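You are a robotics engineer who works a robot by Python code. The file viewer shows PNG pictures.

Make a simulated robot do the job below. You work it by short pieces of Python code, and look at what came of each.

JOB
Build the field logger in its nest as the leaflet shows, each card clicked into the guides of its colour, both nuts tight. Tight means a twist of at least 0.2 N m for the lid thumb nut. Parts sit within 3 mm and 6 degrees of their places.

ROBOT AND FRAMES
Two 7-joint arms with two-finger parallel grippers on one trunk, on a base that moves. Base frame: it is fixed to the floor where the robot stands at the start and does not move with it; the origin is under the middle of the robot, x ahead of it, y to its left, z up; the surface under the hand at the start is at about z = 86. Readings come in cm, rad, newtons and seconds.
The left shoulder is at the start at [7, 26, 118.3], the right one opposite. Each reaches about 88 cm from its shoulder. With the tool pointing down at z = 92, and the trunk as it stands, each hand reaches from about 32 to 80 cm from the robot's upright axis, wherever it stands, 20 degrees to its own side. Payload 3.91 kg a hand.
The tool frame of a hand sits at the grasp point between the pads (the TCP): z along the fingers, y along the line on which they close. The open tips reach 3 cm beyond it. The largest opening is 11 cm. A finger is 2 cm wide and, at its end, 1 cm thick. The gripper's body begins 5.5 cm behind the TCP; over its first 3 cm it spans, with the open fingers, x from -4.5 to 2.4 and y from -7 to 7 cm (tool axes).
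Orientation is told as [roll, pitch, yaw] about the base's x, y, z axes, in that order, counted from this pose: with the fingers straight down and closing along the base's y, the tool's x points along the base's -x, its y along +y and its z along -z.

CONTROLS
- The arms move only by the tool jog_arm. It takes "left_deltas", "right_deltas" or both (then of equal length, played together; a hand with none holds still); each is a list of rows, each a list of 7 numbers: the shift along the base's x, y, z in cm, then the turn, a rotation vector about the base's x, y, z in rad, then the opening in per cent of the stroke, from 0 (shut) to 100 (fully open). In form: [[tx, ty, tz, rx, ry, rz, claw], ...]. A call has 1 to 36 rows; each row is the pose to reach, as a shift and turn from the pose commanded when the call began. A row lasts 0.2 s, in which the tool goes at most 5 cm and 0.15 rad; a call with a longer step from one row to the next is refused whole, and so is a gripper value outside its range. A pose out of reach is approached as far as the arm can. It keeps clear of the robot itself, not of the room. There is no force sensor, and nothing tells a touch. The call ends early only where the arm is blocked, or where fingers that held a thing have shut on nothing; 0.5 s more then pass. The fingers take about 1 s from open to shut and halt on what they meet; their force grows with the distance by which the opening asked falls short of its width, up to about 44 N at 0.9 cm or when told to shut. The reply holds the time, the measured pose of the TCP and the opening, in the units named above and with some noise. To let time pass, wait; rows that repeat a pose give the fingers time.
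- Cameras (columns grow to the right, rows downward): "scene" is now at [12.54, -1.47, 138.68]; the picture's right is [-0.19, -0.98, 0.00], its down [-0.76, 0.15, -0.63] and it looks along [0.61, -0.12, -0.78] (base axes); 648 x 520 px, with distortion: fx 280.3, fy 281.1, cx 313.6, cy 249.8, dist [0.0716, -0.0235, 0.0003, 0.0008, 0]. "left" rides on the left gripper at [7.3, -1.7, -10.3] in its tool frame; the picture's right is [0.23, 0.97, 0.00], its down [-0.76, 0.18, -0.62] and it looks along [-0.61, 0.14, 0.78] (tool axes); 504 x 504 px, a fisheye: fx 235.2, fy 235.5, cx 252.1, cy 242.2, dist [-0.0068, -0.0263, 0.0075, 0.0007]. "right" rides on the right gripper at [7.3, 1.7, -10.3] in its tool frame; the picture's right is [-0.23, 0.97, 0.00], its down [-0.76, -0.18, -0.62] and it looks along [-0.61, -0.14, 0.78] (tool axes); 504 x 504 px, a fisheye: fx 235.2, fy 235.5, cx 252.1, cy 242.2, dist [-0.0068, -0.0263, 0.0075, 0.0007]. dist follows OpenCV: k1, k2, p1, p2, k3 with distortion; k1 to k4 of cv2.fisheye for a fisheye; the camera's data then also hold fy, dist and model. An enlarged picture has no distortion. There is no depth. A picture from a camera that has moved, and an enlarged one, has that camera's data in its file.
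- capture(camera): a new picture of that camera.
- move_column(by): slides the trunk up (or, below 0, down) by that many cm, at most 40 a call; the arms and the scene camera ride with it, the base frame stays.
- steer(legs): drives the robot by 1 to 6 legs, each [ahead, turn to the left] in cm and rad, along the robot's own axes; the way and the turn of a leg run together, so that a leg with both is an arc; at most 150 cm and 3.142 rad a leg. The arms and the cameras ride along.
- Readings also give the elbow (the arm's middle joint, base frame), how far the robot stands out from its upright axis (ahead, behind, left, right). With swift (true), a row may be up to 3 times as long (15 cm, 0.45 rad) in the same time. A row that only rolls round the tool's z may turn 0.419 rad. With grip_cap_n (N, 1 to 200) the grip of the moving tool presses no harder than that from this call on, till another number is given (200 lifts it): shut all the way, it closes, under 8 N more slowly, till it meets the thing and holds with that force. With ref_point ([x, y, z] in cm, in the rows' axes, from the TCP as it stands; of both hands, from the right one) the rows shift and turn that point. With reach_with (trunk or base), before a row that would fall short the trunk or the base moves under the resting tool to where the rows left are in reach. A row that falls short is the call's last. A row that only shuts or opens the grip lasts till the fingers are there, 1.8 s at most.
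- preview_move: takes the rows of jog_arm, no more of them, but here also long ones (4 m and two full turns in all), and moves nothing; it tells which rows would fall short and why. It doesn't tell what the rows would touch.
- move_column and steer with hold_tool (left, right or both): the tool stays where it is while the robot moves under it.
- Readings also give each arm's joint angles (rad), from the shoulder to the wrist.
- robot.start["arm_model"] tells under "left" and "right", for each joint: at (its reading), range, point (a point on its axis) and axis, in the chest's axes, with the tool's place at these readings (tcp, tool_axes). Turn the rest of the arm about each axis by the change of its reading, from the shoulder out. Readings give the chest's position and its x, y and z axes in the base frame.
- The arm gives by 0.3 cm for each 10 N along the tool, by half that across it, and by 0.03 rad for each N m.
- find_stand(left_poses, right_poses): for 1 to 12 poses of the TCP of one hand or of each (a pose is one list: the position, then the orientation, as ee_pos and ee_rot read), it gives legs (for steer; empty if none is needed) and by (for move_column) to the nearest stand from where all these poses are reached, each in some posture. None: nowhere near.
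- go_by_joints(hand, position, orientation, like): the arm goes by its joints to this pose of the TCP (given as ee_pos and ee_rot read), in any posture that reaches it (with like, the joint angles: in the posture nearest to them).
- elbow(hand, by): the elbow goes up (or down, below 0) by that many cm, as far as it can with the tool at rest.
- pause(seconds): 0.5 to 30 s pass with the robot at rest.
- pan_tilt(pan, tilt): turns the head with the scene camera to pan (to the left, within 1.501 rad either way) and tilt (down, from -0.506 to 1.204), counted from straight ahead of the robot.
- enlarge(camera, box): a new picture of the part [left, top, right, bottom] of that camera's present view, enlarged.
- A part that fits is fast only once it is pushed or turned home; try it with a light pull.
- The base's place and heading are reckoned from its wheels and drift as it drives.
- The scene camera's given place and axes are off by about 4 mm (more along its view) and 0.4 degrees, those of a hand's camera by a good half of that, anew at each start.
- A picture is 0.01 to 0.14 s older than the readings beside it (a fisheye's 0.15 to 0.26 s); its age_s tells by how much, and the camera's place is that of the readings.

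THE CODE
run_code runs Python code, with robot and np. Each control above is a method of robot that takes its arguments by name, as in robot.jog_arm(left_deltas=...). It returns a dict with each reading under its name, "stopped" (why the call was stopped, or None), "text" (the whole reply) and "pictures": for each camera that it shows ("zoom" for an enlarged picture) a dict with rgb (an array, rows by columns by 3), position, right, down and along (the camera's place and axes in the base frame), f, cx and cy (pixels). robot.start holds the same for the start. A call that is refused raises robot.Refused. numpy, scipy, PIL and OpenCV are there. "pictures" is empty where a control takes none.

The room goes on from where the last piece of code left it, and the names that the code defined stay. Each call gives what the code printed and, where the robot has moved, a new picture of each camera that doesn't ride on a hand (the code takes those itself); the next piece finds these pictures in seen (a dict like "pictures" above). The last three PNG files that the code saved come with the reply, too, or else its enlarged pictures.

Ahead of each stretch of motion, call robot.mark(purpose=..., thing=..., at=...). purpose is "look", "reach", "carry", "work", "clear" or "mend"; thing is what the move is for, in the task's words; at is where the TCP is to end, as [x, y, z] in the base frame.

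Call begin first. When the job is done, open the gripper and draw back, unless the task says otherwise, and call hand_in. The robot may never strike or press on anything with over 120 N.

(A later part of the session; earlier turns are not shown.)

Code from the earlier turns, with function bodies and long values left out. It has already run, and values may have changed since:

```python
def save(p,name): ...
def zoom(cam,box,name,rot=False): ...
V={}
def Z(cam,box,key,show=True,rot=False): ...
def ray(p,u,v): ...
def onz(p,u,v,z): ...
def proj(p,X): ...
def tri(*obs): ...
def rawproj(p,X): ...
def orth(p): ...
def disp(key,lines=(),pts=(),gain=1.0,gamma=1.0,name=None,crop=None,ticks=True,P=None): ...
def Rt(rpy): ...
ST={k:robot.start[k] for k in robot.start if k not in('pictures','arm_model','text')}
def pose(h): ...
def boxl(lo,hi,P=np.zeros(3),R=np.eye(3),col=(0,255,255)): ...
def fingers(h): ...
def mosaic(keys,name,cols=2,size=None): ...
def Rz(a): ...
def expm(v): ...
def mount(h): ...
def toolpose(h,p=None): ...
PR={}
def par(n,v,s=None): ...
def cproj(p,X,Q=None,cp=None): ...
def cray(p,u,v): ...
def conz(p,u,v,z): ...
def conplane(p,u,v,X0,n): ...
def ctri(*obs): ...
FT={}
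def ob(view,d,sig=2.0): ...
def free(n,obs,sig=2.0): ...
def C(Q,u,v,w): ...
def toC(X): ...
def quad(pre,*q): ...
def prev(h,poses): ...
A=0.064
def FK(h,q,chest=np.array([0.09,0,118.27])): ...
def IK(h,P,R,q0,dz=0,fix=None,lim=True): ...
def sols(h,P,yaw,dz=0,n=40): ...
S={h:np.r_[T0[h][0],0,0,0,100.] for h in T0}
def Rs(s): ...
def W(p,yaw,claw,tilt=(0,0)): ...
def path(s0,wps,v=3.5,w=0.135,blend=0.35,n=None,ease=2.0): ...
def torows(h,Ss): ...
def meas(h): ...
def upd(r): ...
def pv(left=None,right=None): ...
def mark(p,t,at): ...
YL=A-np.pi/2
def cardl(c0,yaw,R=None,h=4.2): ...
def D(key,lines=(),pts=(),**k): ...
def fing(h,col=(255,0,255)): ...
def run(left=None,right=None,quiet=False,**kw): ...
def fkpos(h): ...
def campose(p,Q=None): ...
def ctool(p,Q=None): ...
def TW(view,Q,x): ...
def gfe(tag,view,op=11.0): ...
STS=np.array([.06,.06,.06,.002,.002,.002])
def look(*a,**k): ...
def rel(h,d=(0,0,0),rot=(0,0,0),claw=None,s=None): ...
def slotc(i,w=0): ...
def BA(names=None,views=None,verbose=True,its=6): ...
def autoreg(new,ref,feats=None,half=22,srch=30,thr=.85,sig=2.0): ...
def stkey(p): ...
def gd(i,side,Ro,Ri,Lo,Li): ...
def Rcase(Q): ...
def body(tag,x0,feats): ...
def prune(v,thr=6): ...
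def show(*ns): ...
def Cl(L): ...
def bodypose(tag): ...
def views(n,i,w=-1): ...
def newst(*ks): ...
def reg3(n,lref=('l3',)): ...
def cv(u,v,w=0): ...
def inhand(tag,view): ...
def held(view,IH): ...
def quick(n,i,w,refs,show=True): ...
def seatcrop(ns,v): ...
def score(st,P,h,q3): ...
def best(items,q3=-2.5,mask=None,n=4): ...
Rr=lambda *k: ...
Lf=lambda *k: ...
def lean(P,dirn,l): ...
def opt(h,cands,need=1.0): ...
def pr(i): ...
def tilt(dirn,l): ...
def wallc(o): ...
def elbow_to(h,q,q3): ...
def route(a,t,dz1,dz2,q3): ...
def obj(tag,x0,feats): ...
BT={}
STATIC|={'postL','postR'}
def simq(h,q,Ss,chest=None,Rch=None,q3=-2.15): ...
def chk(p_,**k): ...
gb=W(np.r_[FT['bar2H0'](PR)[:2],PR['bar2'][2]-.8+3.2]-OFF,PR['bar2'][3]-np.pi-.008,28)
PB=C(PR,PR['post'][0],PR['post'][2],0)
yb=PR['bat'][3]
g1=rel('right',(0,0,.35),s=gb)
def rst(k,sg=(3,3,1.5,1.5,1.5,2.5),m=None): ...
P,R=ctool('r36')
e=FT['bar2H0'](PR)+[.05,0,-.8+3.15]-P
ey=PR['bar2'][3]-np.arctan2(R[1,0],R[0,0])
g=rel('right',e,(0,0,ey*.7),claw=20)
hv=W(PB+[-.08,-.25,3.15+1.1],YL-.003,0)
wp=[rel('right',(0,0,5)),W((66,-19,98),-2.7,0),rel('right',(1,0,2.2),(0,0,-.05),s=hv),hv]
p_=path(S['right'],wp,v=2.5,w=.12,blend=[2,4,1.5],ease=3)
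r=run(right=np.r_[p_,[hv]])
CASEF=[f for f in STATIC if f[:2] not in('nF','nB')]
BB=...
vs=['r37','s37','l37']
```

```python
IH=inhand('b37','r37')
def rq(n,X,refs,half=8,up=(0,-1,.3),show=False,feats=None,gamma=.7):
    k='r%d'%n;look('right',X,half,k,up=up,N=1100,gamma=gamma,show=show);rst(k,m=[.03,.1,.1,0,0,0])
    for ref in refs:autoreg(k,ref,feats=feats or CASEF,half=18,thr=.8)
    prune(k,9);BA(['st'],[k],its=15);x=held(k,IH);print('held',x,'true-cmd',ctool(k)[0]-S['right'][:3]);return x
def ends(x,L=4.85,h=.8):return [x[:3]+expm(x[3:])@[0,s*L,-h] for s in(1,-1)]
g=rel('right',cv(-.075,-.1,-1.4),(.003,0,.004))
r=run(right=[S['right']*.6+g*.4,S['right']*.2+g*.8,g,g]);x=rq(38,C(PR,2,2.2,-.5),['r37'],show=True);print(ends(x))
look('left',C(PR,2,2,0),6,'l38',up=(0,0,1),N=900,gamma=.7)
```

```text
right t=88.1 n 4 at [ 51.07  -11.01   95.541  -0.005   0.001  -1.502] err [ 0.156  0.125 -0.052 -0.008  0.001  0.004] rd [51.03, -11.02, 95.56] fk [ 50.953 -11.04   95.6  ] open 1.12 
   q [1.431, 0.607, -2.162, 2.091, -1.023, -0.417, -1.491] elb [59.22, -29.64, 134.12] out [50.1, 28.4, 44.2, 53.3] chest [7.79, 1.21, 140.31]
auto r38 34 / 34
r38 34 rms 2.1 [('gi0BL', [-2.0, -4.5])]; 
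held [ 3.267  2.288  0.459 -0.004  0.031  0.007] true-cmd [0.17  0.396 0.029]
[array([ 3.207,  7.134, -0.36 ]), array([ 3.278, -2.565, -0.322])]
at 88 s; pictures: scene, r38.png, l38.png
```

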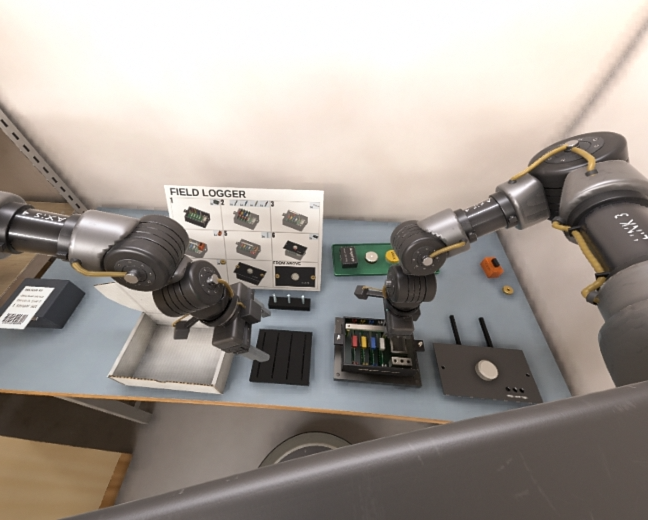

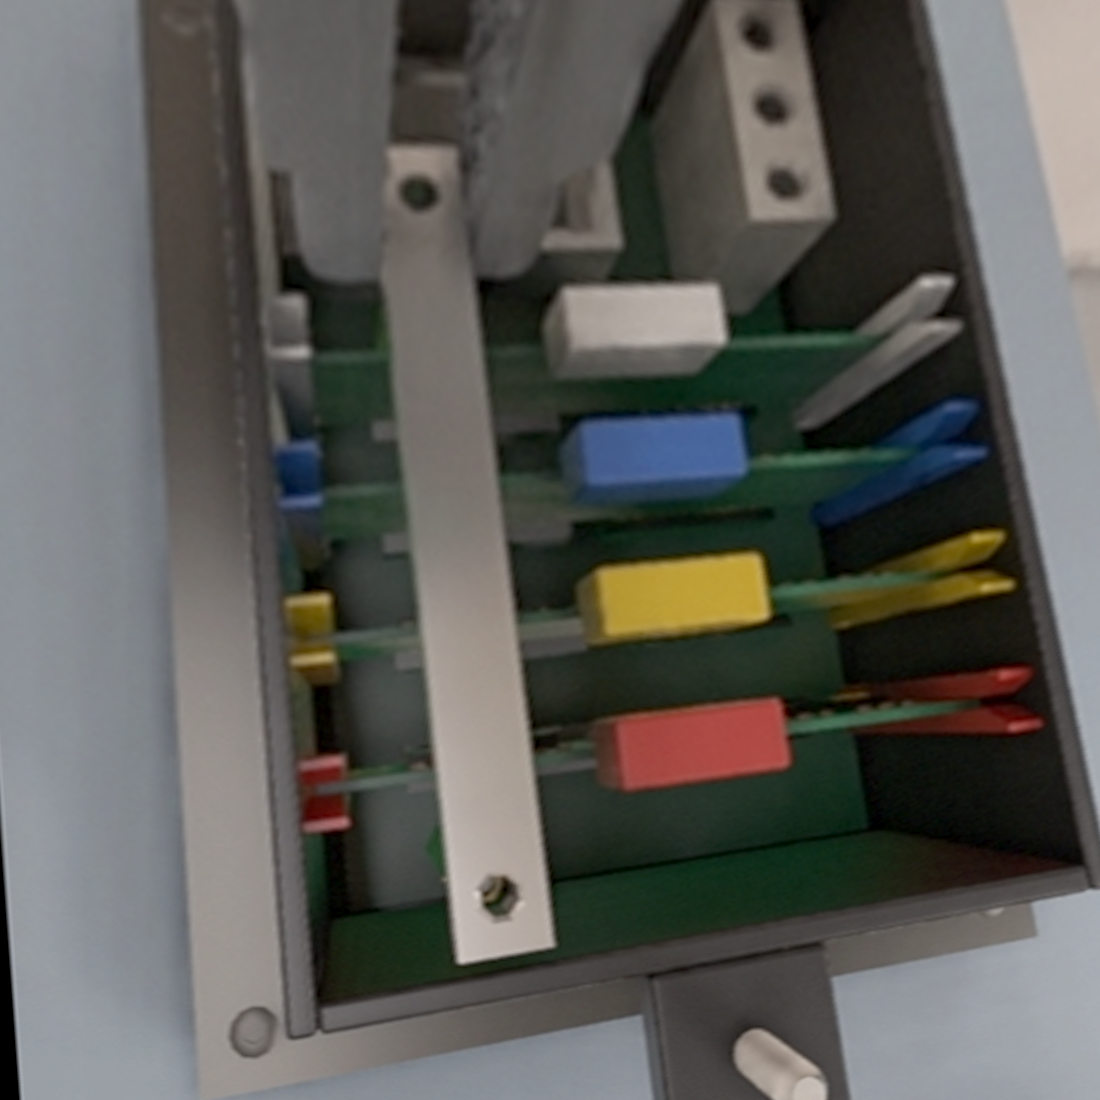

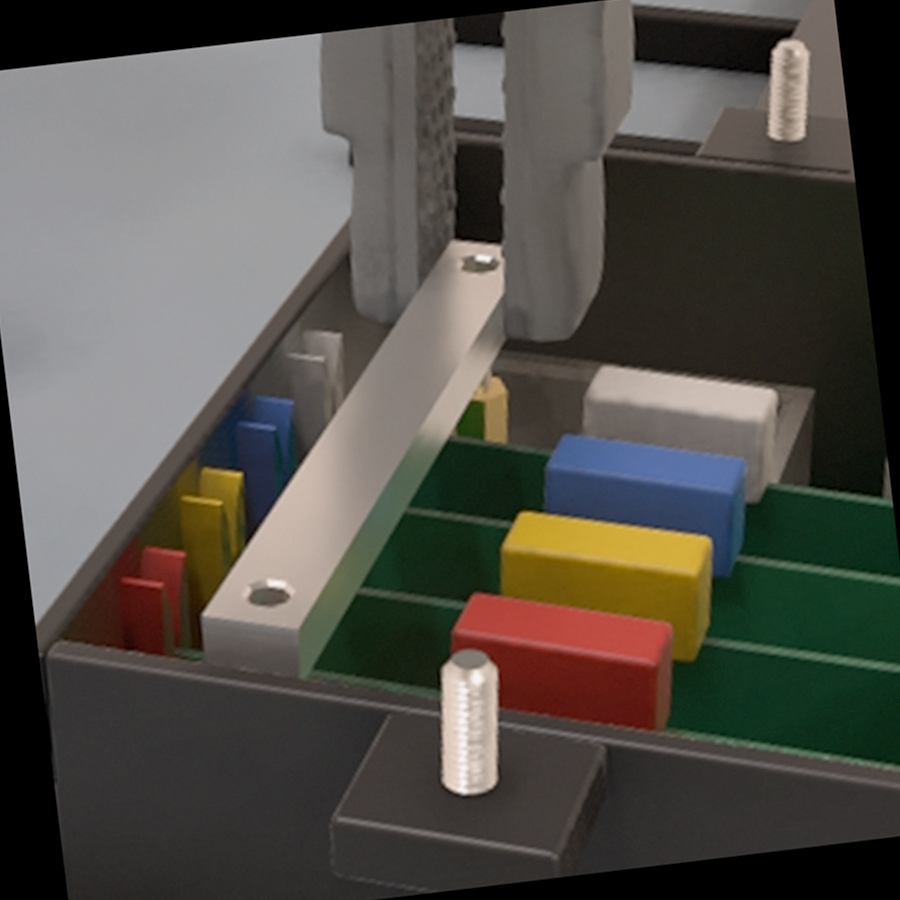

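```python
r=run(right=[rel('right',cv(0,-.03,z),(0,0,-.006)) for z in(-.1,-.3,-.55,-.8,-.8)]);x=rq(39,C(PR,2,2.2,-1),['r37'],show=True);print(ends(x))
look('left',C(PR,2,2,0),6,'l39',up=(0,0,1),N=900,gamma=.7)
look('right',C(PR,3.3,7.1,-.6),1.2,'a',up=(0,-1,.3),N=500);look('right',C(PR,3.3,-2.6,-.6),1.2,'b',up=(0,-1,.3),N=500);mosaic('ab','m')
```

```text
right t=89.2 n 5 at [ 51.063 -11.072  94.724   0.002  -0.     -1.511] err [ 0.147  0.093 -0.069 -0.001 -0.     0.001] rd [50.98, -11.15, 94.71] fk [ 50.953 -11.121  94.806] open 1.12 
   q [1.41, 0.611, -2.162, 2.075, -1.007, -0.433, -1.503] elb [58.97, -29.41, 133.44] out [50.1, 28.4, 44.2, 53.5] chest [7.82, 1.19, 140.32]
auto r39 32 / 32
r39 28 rms 2.1 []; 
held [ 3.263  2.253 -0.122  0.004  0.031 -0.004] true-cmd [0.115 0.368 0.209]
[array([ 3.255,  7.106, -0.903]), array([ 3.22 , -2.594, -0.941])]
at 89 s; pictures: scene, r39.png, l39.png, m.png
```

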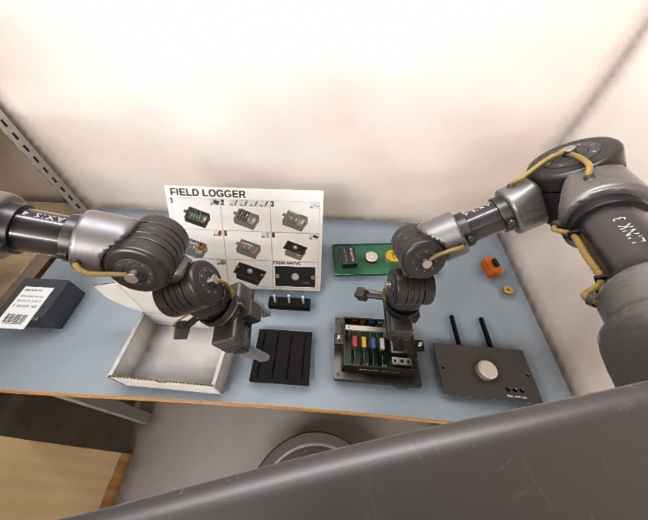

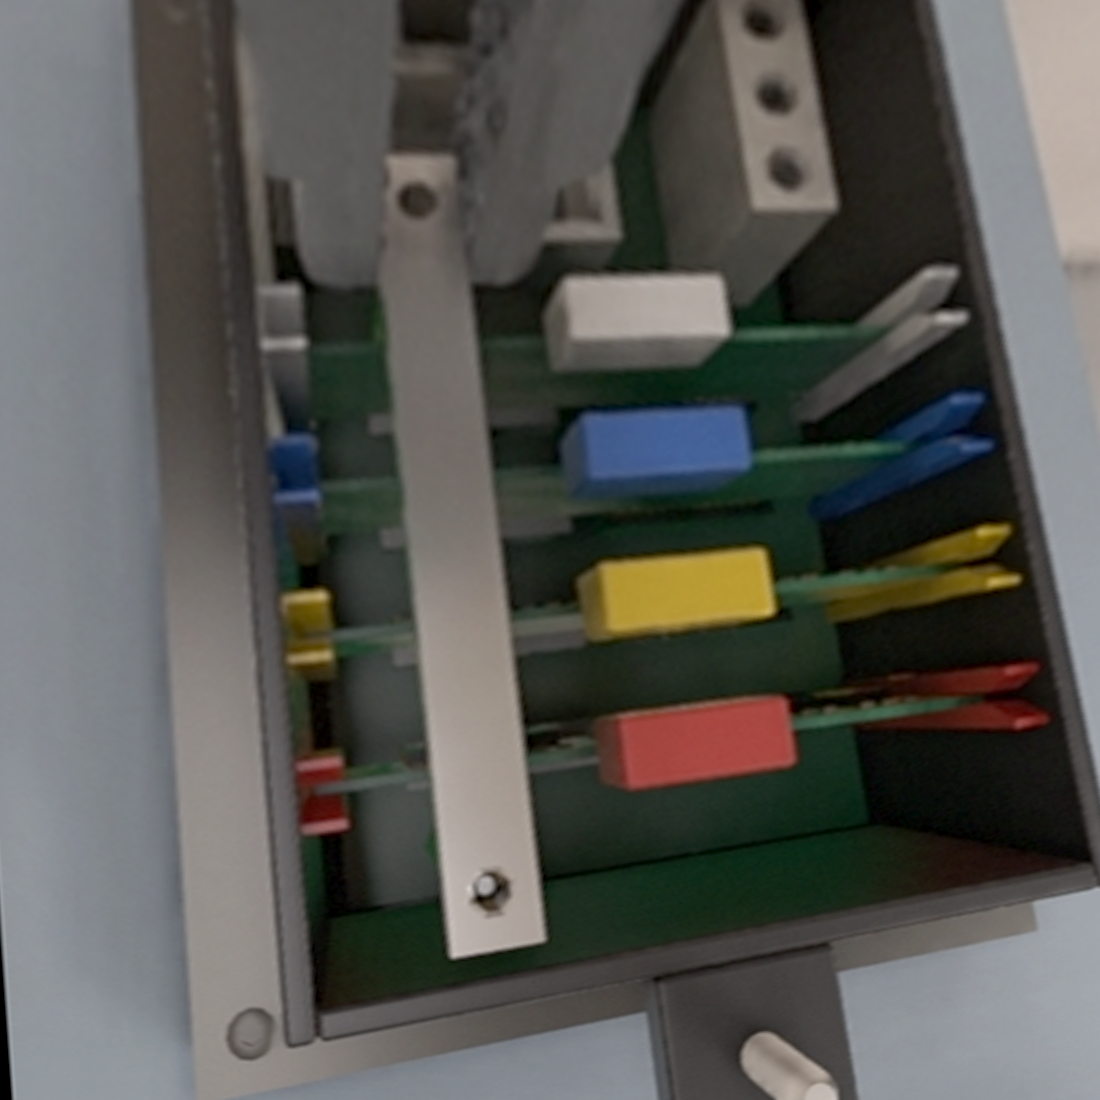

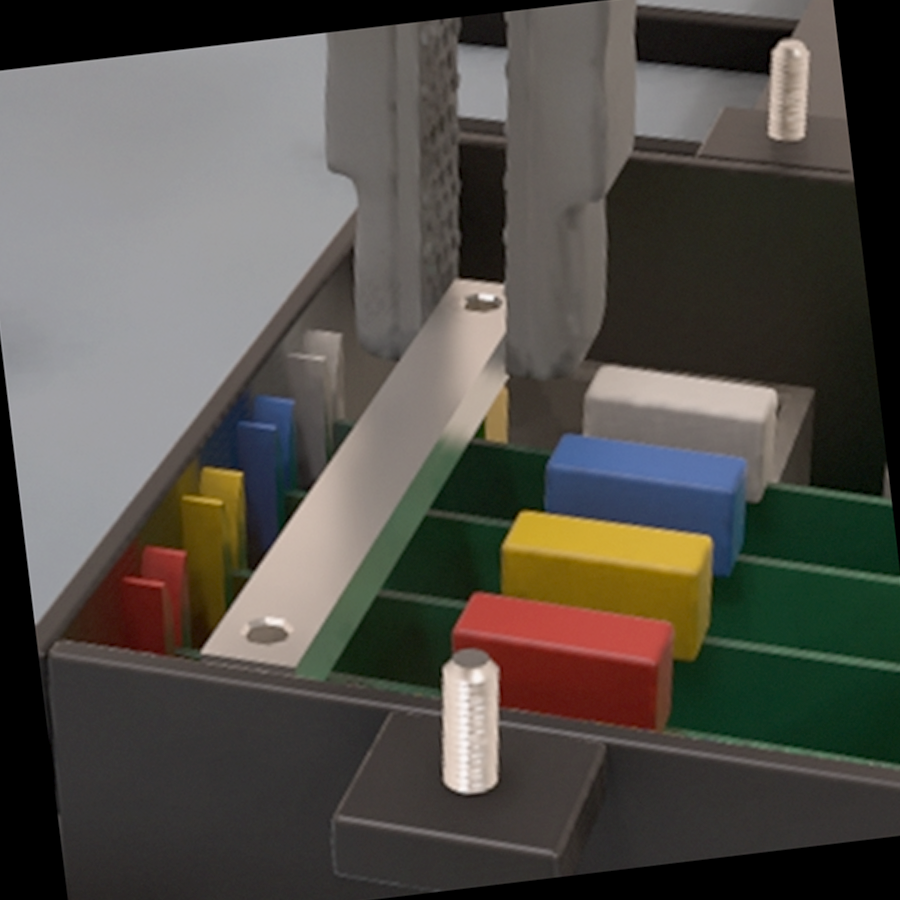

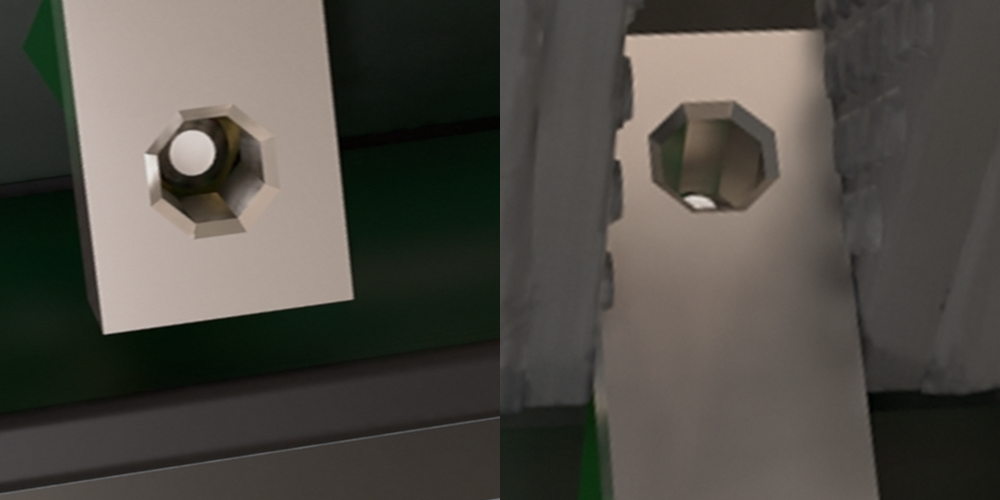

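```python
r=run(right=[rel('right',cv(.02,0,z)) for z in(-.25,-.55,-.8,-1.0,-1.0)]);x=rq(40,C(PR,2,2.2,-1),['r37']);print(ends(x))
look('left',C(PR,2,2,0),6,'l40',up=(0,0,1),N=900,gamma=.7)
look('right',C(PR,3.3,7.1,-.6),1.2,'a',up=(0,-1,.3),N=500);look('right',C(PR,3.3,-2.6,-.6),1.2,'b',up=(0,-1,.3),N=500);mosaic('ab','m')
```

```text
right t=90.5 n 5 at [ 50.996 -10.954  94.345   0.     -0.004  -1.51 ] err [ 0.06   0.21   0.552 -0.003 -0.004  0.002] rd [50.87, -10.94, 94.28] fk [ 50.83  -10.981  94.37 ] open 1.12 
   q [1.398, 0.609, -2.162, 2.063, -1.0, -0.44, -1.515] elb [58.74, -29.9, 132.54] out [49.9, 28.4, 44.2, 53.4] chest [7.64, 1.31, 140.31]
auto r40 32 / 32
r40 32 rms 2.6 [('gi0BL', [-3.0, -4.8]), ('go3BR', [-5.0, 0.8])]; 
held [ 3.252  2.293 -0.748  0.002  0.025 -0.   ] true-cmd [0.081 0.41  0.591]
[array([ 3.234,  7.145, -1.536]), array([ 3.23 , -2.555, -1.559])]
at 90 s; pictures: scene, l40.png, m.png
```

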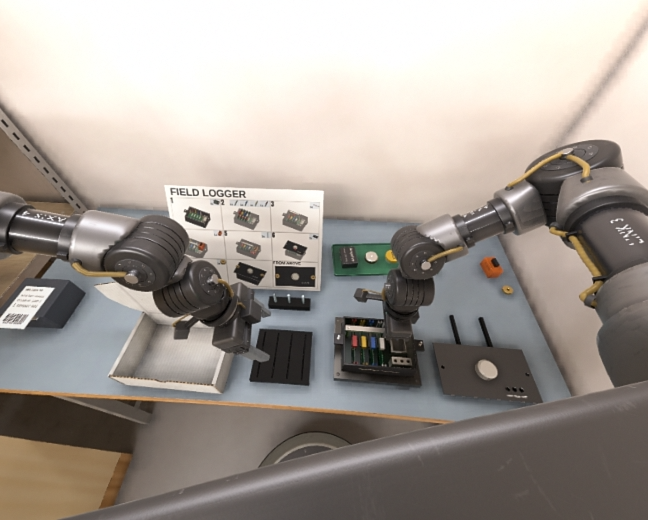

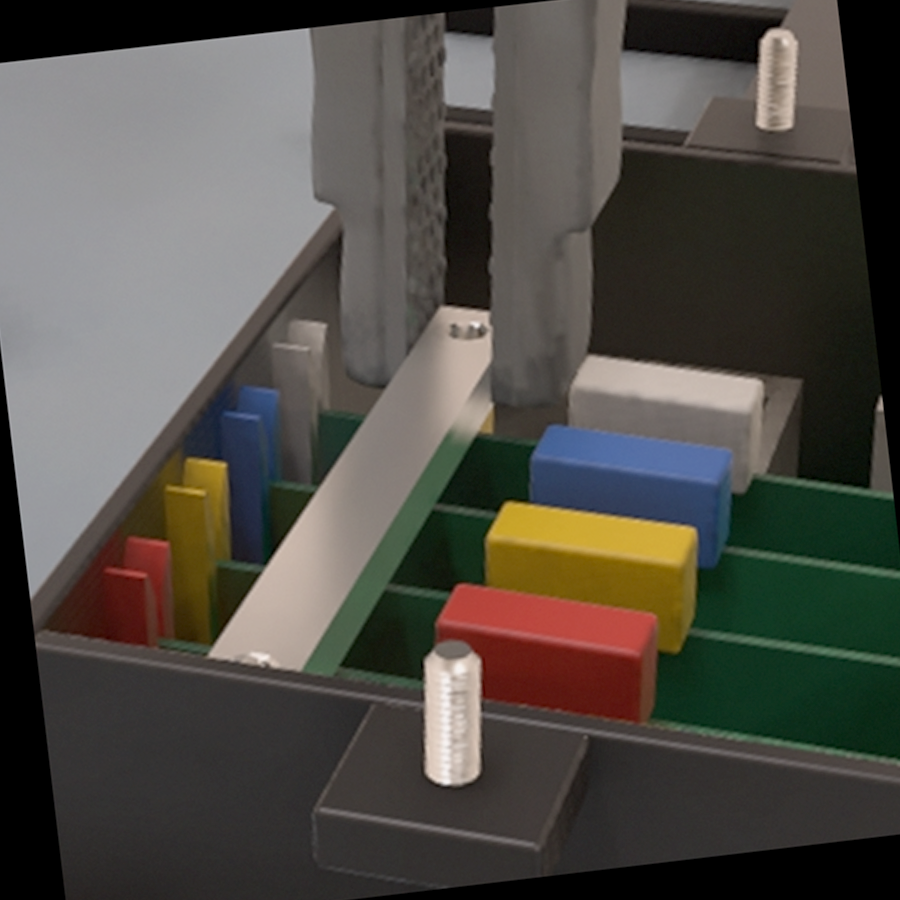

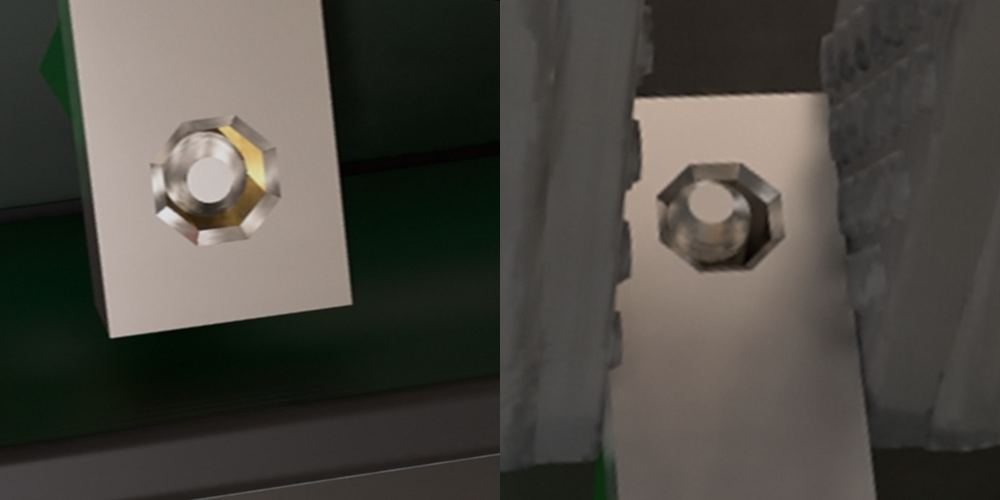

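```python
tb=tilt(yb+np.pi/2,.22);ub=expm([*tb,0])@[0,0,1]
gbat=W(PR['bat'][:3]+3.2*ub-[.08,.35,-.05],yb-np.pi/2-.005,38,tb);hv=rel('right',(0,0,1.8),s=gbat)
s0=rel('right',(0,0,.4));s1=rel('right',(0,0,.4),claw=16)
p_=np.r_[[s0,s1],path(s1,[rel('right',(0,0,5),claw=16),rel('right',(-9,23,6.5),s=gbat),rel('right',(0,2,4.5),s=gbat),hv],v=3,blend=[2,7,1.5],ease=3),[hv]]
pv(right=np.r_[p_,[gbat]]);assert chk(np.r_[p_,[gbat]])>3
mark('clear','hold-down bar',s1);r=run(right=p_[:2],quiet=True)
mark('reach','battery',gbat);r=run(right=p_[2:])
look('right',[76,-44.5,89],7,'r41',up=(0,-1,0.3),N=1100,gamma=.8)
look('scene',[76,-44.5,90],8,'s41b',up=(0,0,1),N=900,gamma=.8)
look('scene',C(PR,0,0,-1),11,'s41',up=(1,0,0),N=1100,gamma=.6)
```

```text
every row is in reach
n 24 wall 7.1 q [ 1.29  0.77 -2.15  0.68 -0.92  0.21 -2.93] q2min 0.62 q4 0.68..2.15 q5min -1.15 err 0.000
right t=95.9 n 21 at [ 77.746 -43.47   94.427  -0.218  -0.051  -1.36 ] err [-0.135  0.055 -0.135 -0.004 -0.003 -0.001] rd [77.68, -43.52, 94.57] fk [ 77.824 -43.564  94.578] open 4.14 
   q [1.389, 0.819, -2.251, 0.826, -0.904, 0.195, -2.843] elb [56.22, -37.58, 133.2] out [58.3, 28.4, 44.2, 67.8] chest [7.84, 1.21, 140.13]
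at 96 s; pictures: scene, r41.png, s41b.png, s41.png
```

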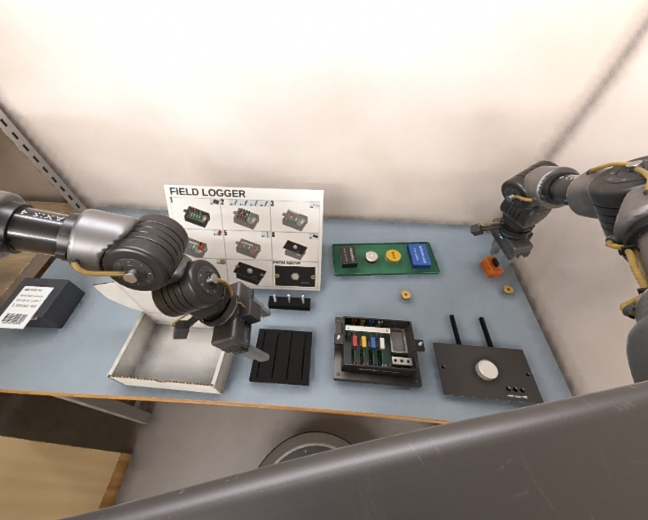

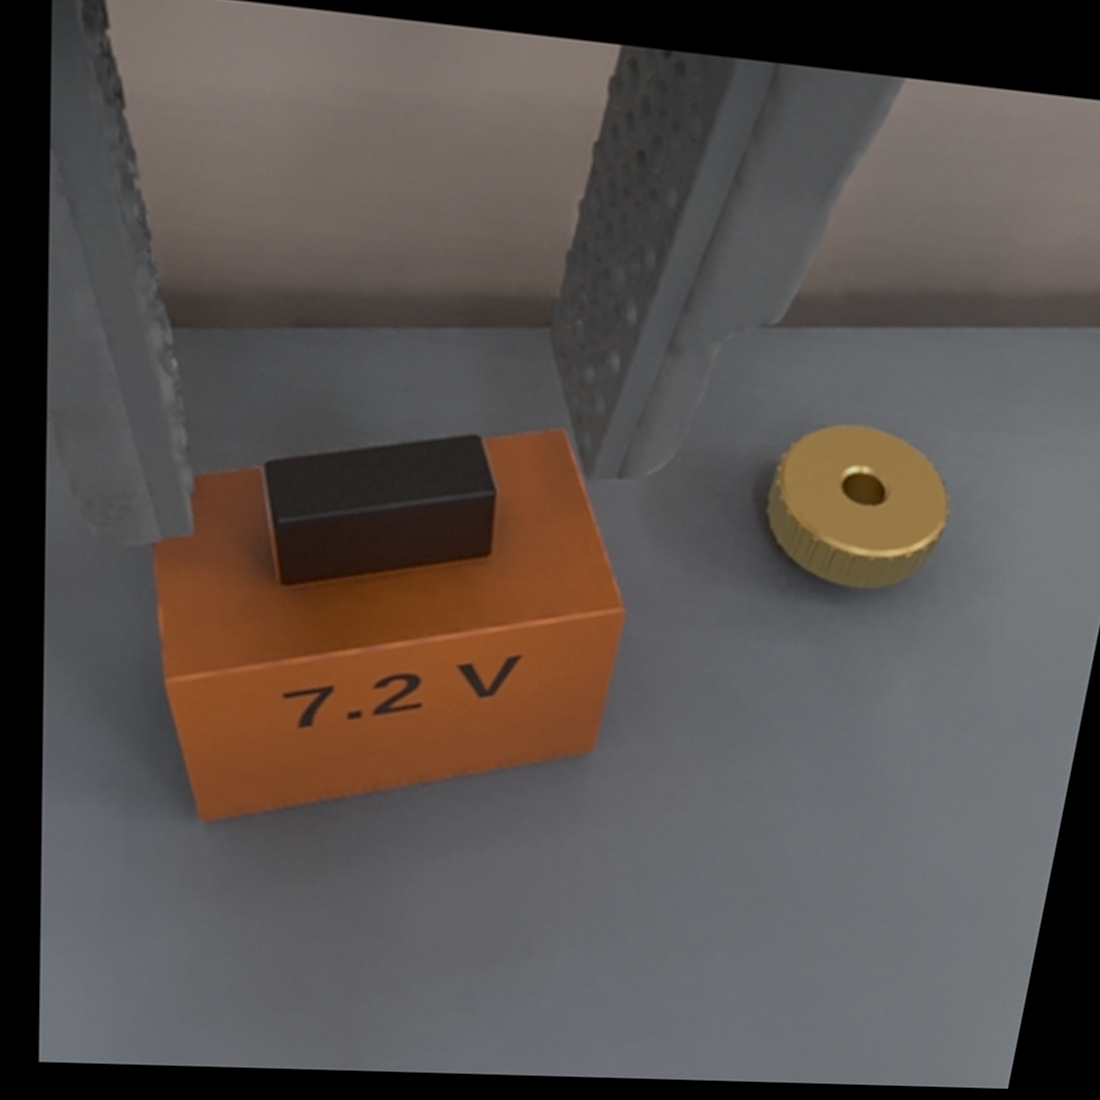

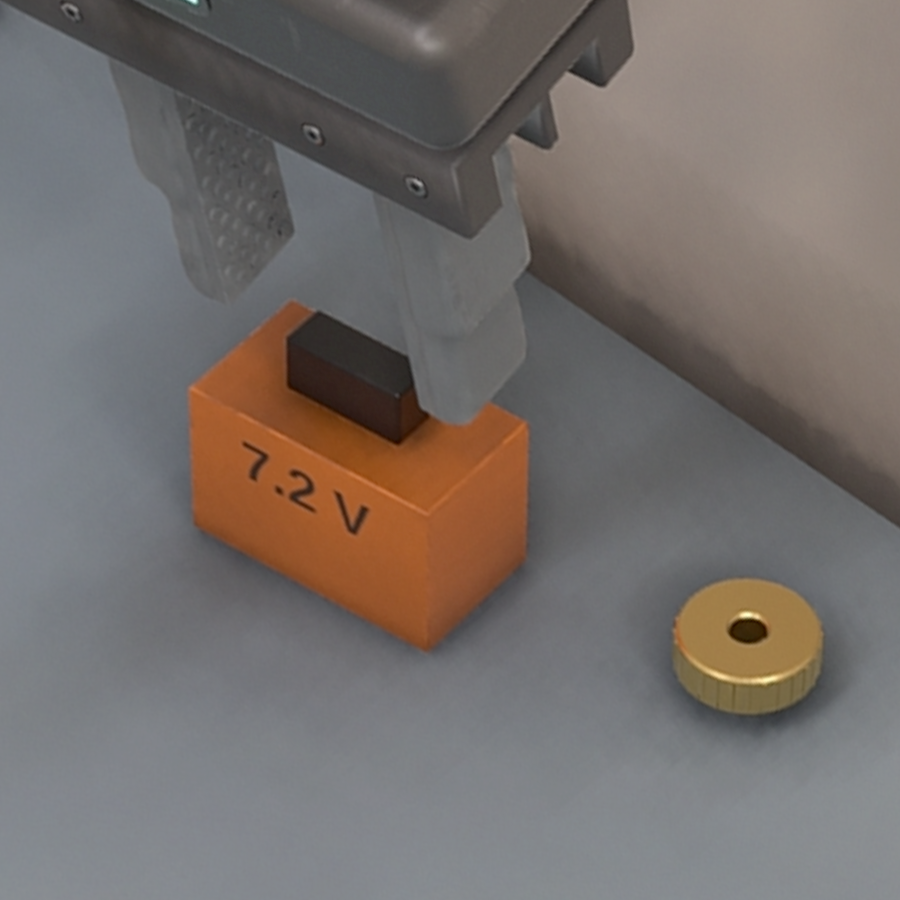

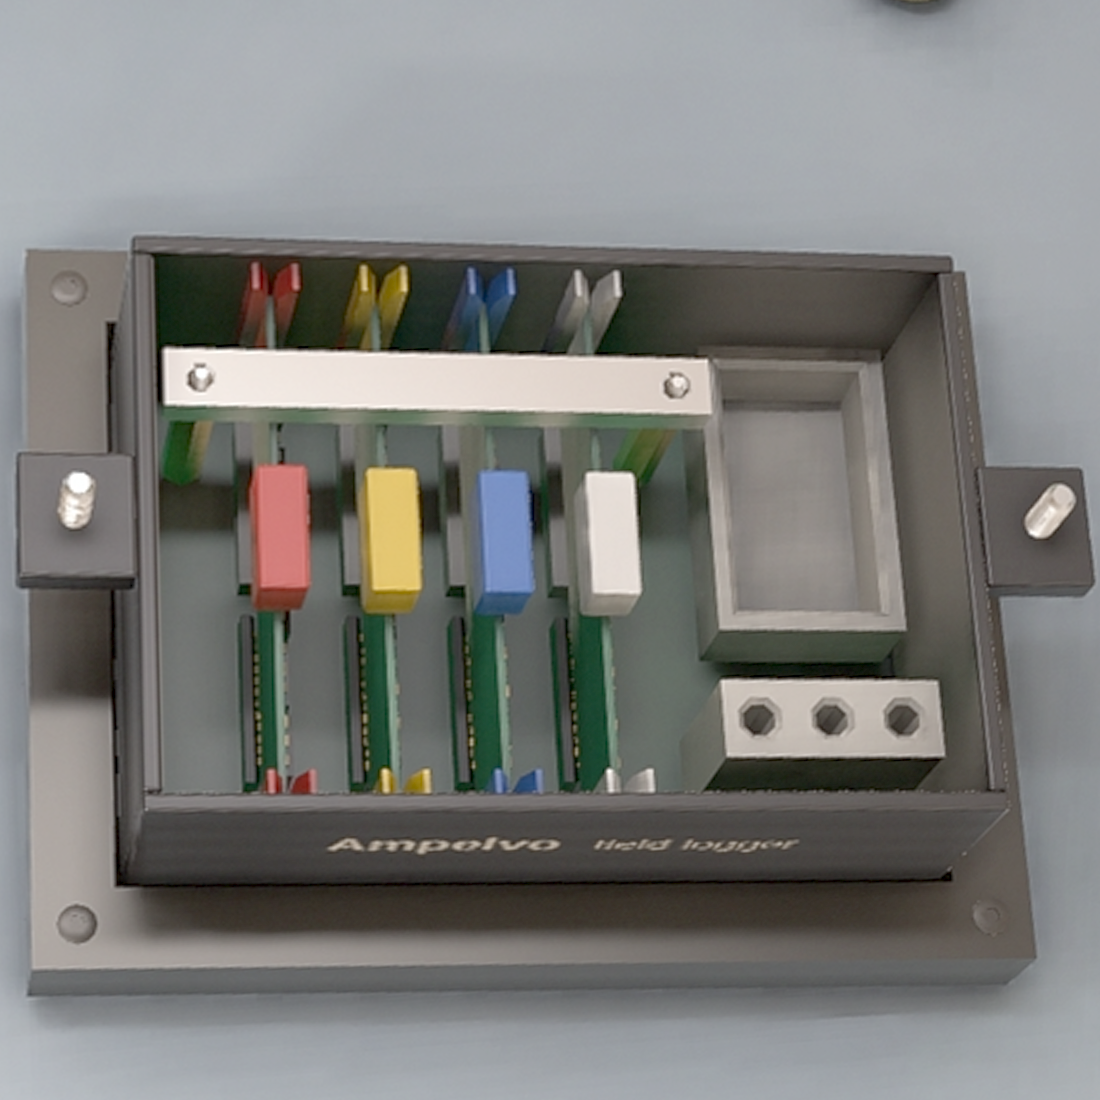

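```python
rst('r41',m=[.1,.2,0,0,0,0]);ob('r41',{'nutB':(864,486),'batFLt':(624,608),'batFRt':(565,429),'batBLt':(166,681),'batBLb':(202,822),'batFLb':(593,751),'batTFLt':(496,492),'batTFRt':(481,434),'batTBRt':(263,462),'batTBLt':(273,521),'batTBLb':(281,585),'batTFLb':(492,556)});BA(['st'],['r41'])
P,R=ctool('r41');e=PR['bat'][:3]+3.38*ub-P;ey=yb+np.pi/2-np.arctan2(R[1,0],R[0,0]);print(P,e,ey,'true-cmd',P-S['right'][:3])
assert abs(e[:2]).max()<.6
g=rel('right',e,(0,0,ey*.7),claw=34)
r=run(right=[rel('right',e*f,(0,0,ey*.7*f),claw=36) for f in(.25,.6,.9)]+[g,g,rel('right',s=g,claw=0)])
assert 2.1<ST['right_opening']<2.7
pk_=PR['pock'];PC=np.array([(pk_[0]+pk_[1])/2,(pk_[2]+pk_[3])/2]);tb2=tilt(A+np.pi/2,.22);ub2=expm([*tb2,0])@[0,0,1]
hv=W(C(PR,*PC,.6+3.5)+3.38*ub2-[.15,.37,0],YL-.003,0,tb2)
wp=[rel('right',(0,.3,4)),W((70,-21,101),YL,0,tb2),rel('right',(1,0,2.2),s=hv),hv]
p_=path(S['right'],wp,v=2.8,w=.12,blend=[2,7,1.5],ease=3);pv(right=p_);assert chk(p_)>3
mark('carry','battery',rel('right',(0,0,-6),s=hv))
r=run(right=np.r_[p_,[hv]])
look('right',C(PR,1,-3,0),8,'r42',up=(0,-1,0.3),N=1100,gamma=.7)
look('scene',C(PR,0,0,-1),11,'s42',up=(1,0,0),N=1100,gamma=.6)
look('left',C(PR,0,0,0),9,'l42',up=(0,0,1),N=1100,gamma=.7)
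```

```text
r41 12 rms 1.7 []; 
[ 77.929 -43.275  94.456] [ 0.023  0.138 -1.569] 0.00595060016583604 true-cmd [ 0.048  0.25  -0.105]
right t=98.4 n 6 at [ 77.962 -43.211  92.891  -0.217  -0.049  -1.348] err [ 0.058  0.175 -0.101 -0.003 -0.002  0.007] rd [77.81, -43.24, 93.06] fk [ 77.88  -43.317  93.021] open 2.49 
   q [1.346, 0.791, -2.253, 0.777, -0.874, 0.215, -2.847] elb [56.32, -36.53, 131.77] out [58.4, 28.4, 44.2, 67.5] chest [7.87, 1.21, 140.13]
every row is in reach
n 21 wall 6.4 q [ 1.43  0.55 -1.99  2.21 -1.45 -0.32 -1.19] q2min 0.55 q4 0.75..2.22 q5min -1.46 err 0.000
right t=103.1 n 22 at [ 49.997 -13.551 100.063  -0.224  -0.015  -1.505] err [ 0.028  0.135 -0.078 -0.004 -0.001  0.005] rd [49.88, -13.68, 100.23] fk [ 49.885 -13.66  100.218] open 2.49 
   q [1.538, 0.49, -2.175, 2.213, -1.293, -0.302, -1.18] elb [60.43, -25.19, 137.34] out [50.1, 28.4, 44.3, 49.3] chest [7.84, 1.24, 140.18]
at 103 s; pictures: scene, r42.png, s42.png, l42.png
```

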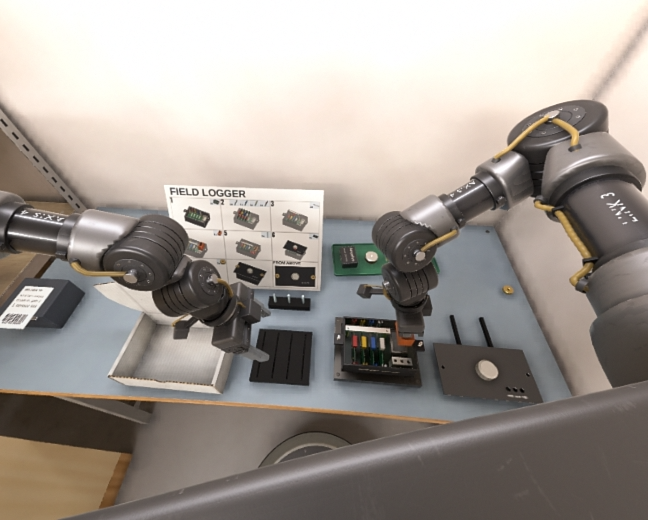

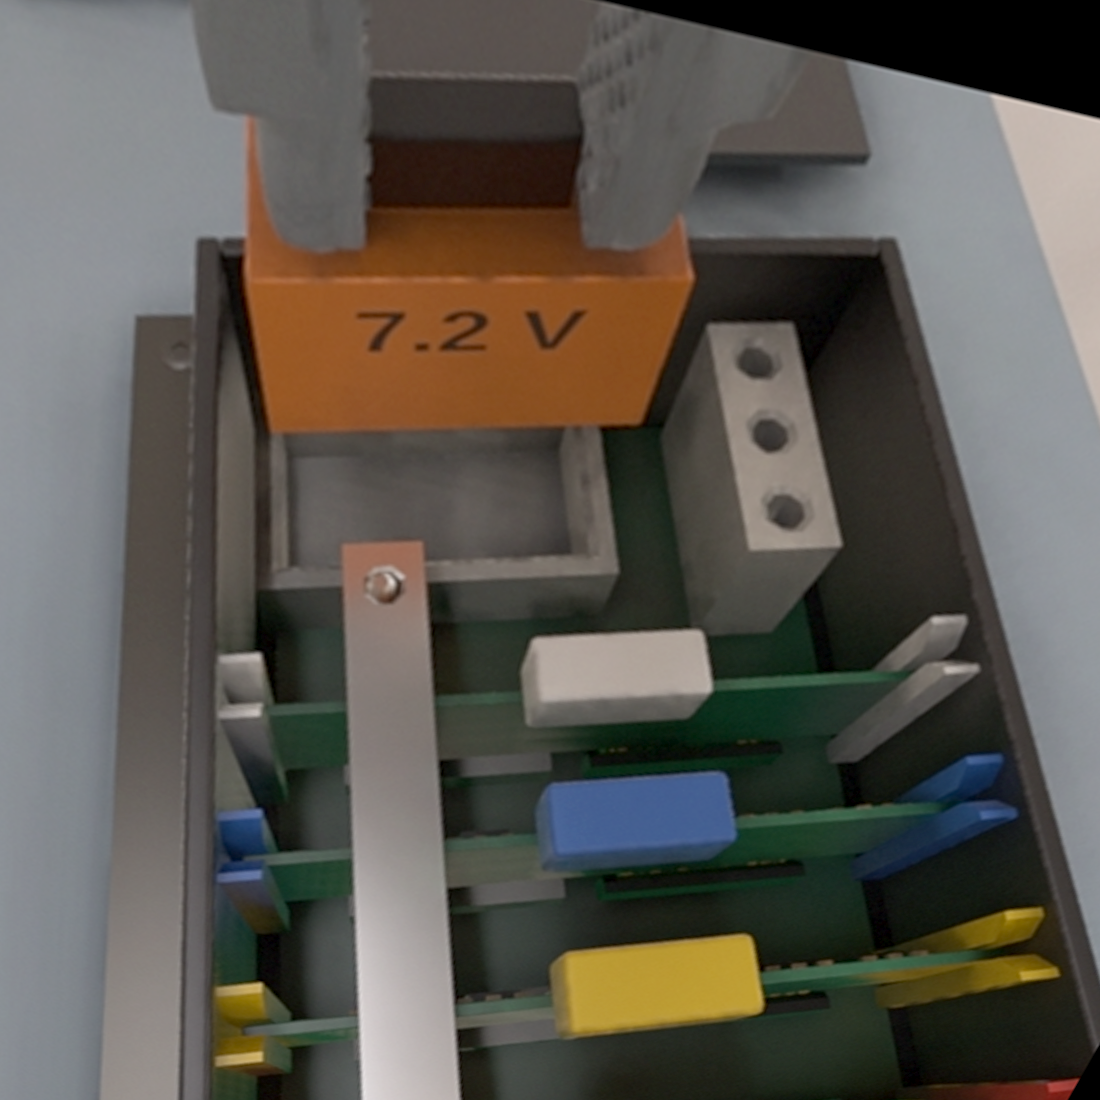

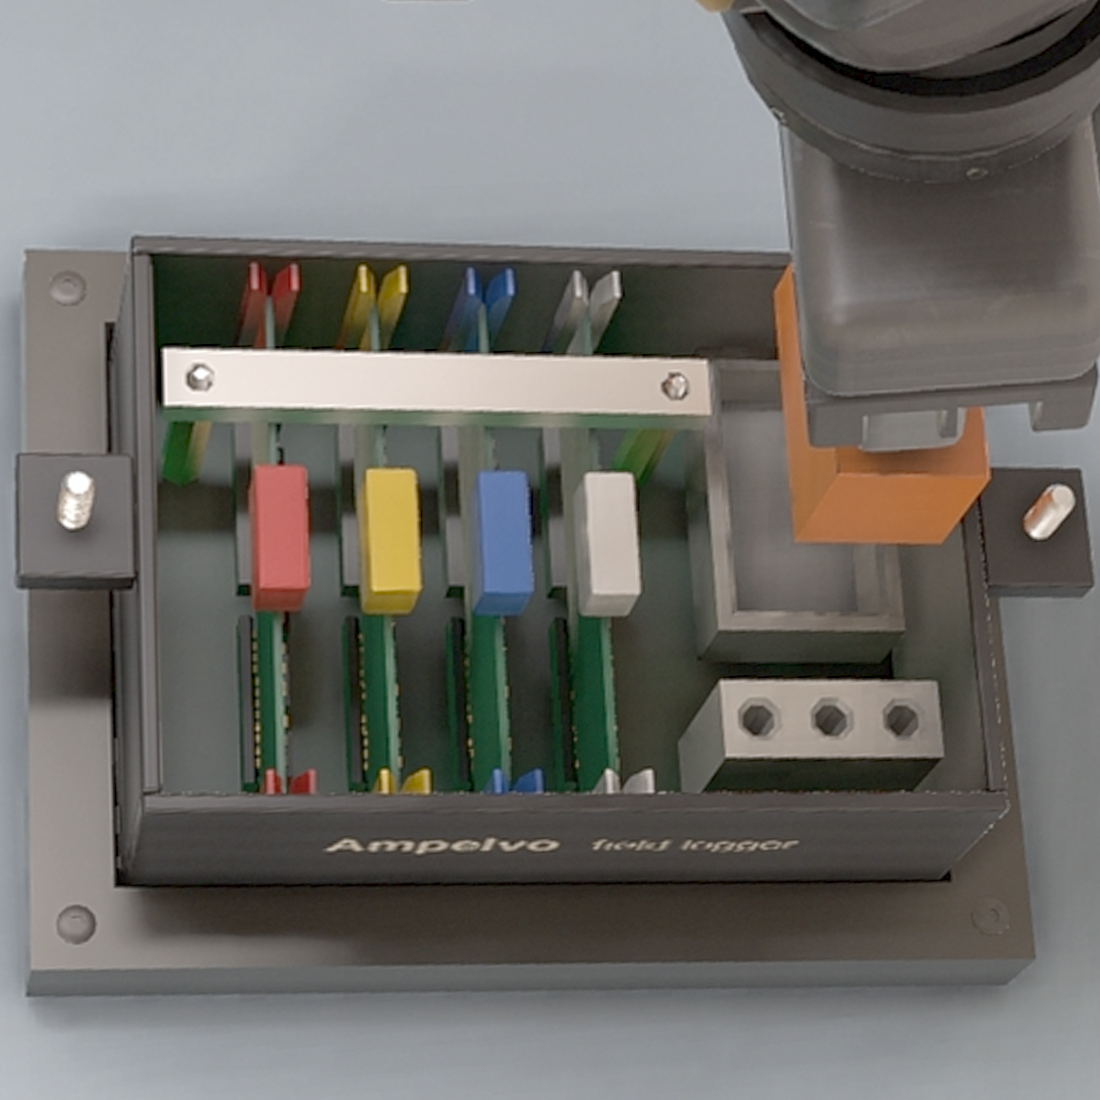

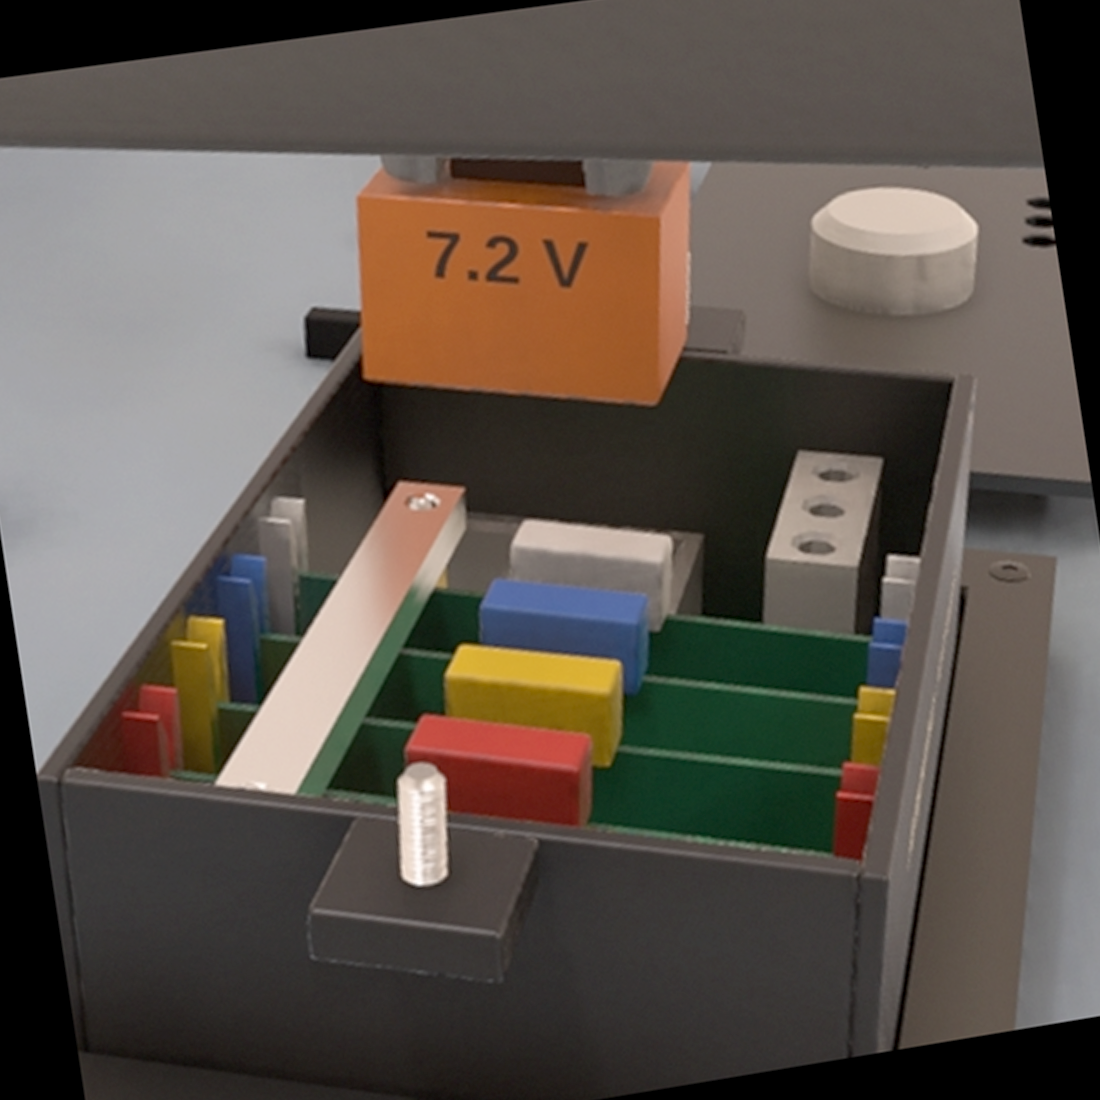

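```python
def regsl(n,sref='s33',lref='l32'):
    s,l='s%d'%n,'l%d'%n;rst(s,m=PR['st_s37']);rst(l,m=PR['st_l37'])
    autoreg(s,sref,CASEF);prune(s);autoreg(l,lref,CASEF);prune(l,8);return [s,l]
ob('s41',{**quad('c',(133,235),None,(143,809),(1008,808)),'studL':(78,484),'studR':(1063,495),'postL':(202,376),'postR':(679,384),'h0':(760,718),'h1':(832,718),'h2':(904,718),**quad('pb',(721,680),(939,680),(725,757),(945,757)),**quad('po',None,(882,350),(718,630),(906,631)),**quad('pi',None,(867,365),(735,612),(888,613))})
vs=regsl(42,'s41')+['r42'];rst('r42',m=[.1,.2,0,0,0,0])
ob('r42',{'cBR':(197,238),'cFR':(895,238),'h0':(787,509),'h1':(771,432),'h2':(757,359),**quad('pb',(750,549),(707,323),(841,547),(794,322)),'poFL':(618,573),'piFL':(592,554),'piBL':(271,567),'postR':(382,579),**gd(3,'B',(219,658),(261,656),(219,712),(263,709)),**gd(2,'B',(218,817),(264,814),(218,877),(265,873)),**gd(1,'B',(216,991),(264,987),(216,1059),(266,1055)),**gd(3,'F',(967,619),(933,620),(979,668),(944,670)),**gd(2,'F',(1004,759),(968,761),(1017,813),(981,816)),**gd(1,'F',(1044,912),(1007,916),(1059,972),(1021,976))})
body('t42',[2.2,-5.8,4.1,0,0,0],BT)
ob('r42',{'t42BLt':(245,277),'t42FLt':(694,278),'t42BLb':(270,432),'t42FLb':(642,424)});ob('s42',{'t42FLt':(836,475),'t42FRt':(990,478),'t42FLb':(797,541),'t42FRb':(943,543),'t42BLb':(775,297)});ob('l42',{'t42BLt':(359,196),'t42FLt':(661,214),'t42BLb':(364,380),'t42FLb':(658,403),'t42FRb':(686,342)})
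BA(['st','t42'],vs,its=15);show('t42');x=PR['t42'];IH=inhand('t42','r42');bot=lambda x,h:x[:3]+expm(x[3:])@[0,0,-h];print(bot(x,3.5),PC)
assert abs(x[3:]).max()<.04 and abs(bot(x,3.5)[:2]-PC).max()<.4
def fixto(x,h,target,k=1.0,hand='right',view=None,yaw=True):
    """command that levels the held part and brings its point h below its origin to target (case axes)"""
    rv=-x[3:]*k*[1,1,1 if yaw else 0];T=toC(ctool(view)[0]);b=bot(x,h)
    d=np.array(target)-(T+expm(rv)@(b-T));Rn=expm(Rcase(PR)@rv)@Rs(S[hand])
    z=Rn[:,2];tv=np.cross([0,0,1],z);n=np.linalg.norm(tv);tv=tv/max(n,1e-12)*np.arcsin(n);Y=expm(tv).T@Rn;yw=np.arctan2(Y[1,0],Y[0,0]);yw+=2*np.pi*round((S[hand][5]-yw)/2/np.pi)
    return np.r_[S[hand][:3]+Rcase(PR)@d,tv[:2],yw,S[hand][6]]
g=fixto(x,3.5,[*PC,-3.1],.8,view='r42');g0=g.copy();g0[2]=S['right'][2]-1
r=run(right=np.r_[path(S['right'],[g0,g],v=1.0,ease=1.5),[g]]);x=rq(43,C(PR,1,-3,-1),['r42'],show=True);print(bot(x,3.5))
```

```text
auto s42 17 / 19
auto l42 10 / 13
s42 22 rms 1.8 []; l42 15 rms 1.9 []; r42 41 rms 2.0 [('piBL', [5.5, 0.7])]; 
t42 [2.0873, -5.944, 4.1618, 0.0027, 0.0093, -0.0071] +- [0.016, 0.024, 0.028, 0.006, 0.005, 0.005]
[ 2.055 -5.935  0.662] [ 2.193 -5.803]
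right t=104.6 n 7 at [ 50.049 -13.311  96.362  -0.223  -0.024  -1.506] err [ 0.008  0.224 -0.016 -0.001 -0.002 -0.001] rd [49.97, -13.27, 96.41] fk [ 50.039 -13.396  96.451] open 2.49 
   q [1.449, 0.475, -2.19, 2.114, -1.258, -0.372, -1.241] elb [59.78, -25.08, 134.26] out [50.1, 28.4, 44.2, 48.8] chest [7.86, 1.23, 140.18]
auto r43 28 / 29
r43 26 rms 1.8 []; 
held [ 2.146 -5.778  0.573  0.003 -0.001 -0.007] true-cmd [-0.     0.387  0.256]
[ 2.15  -5.767 -2.927]
at 105 s; pictures: scene, r43.png
```

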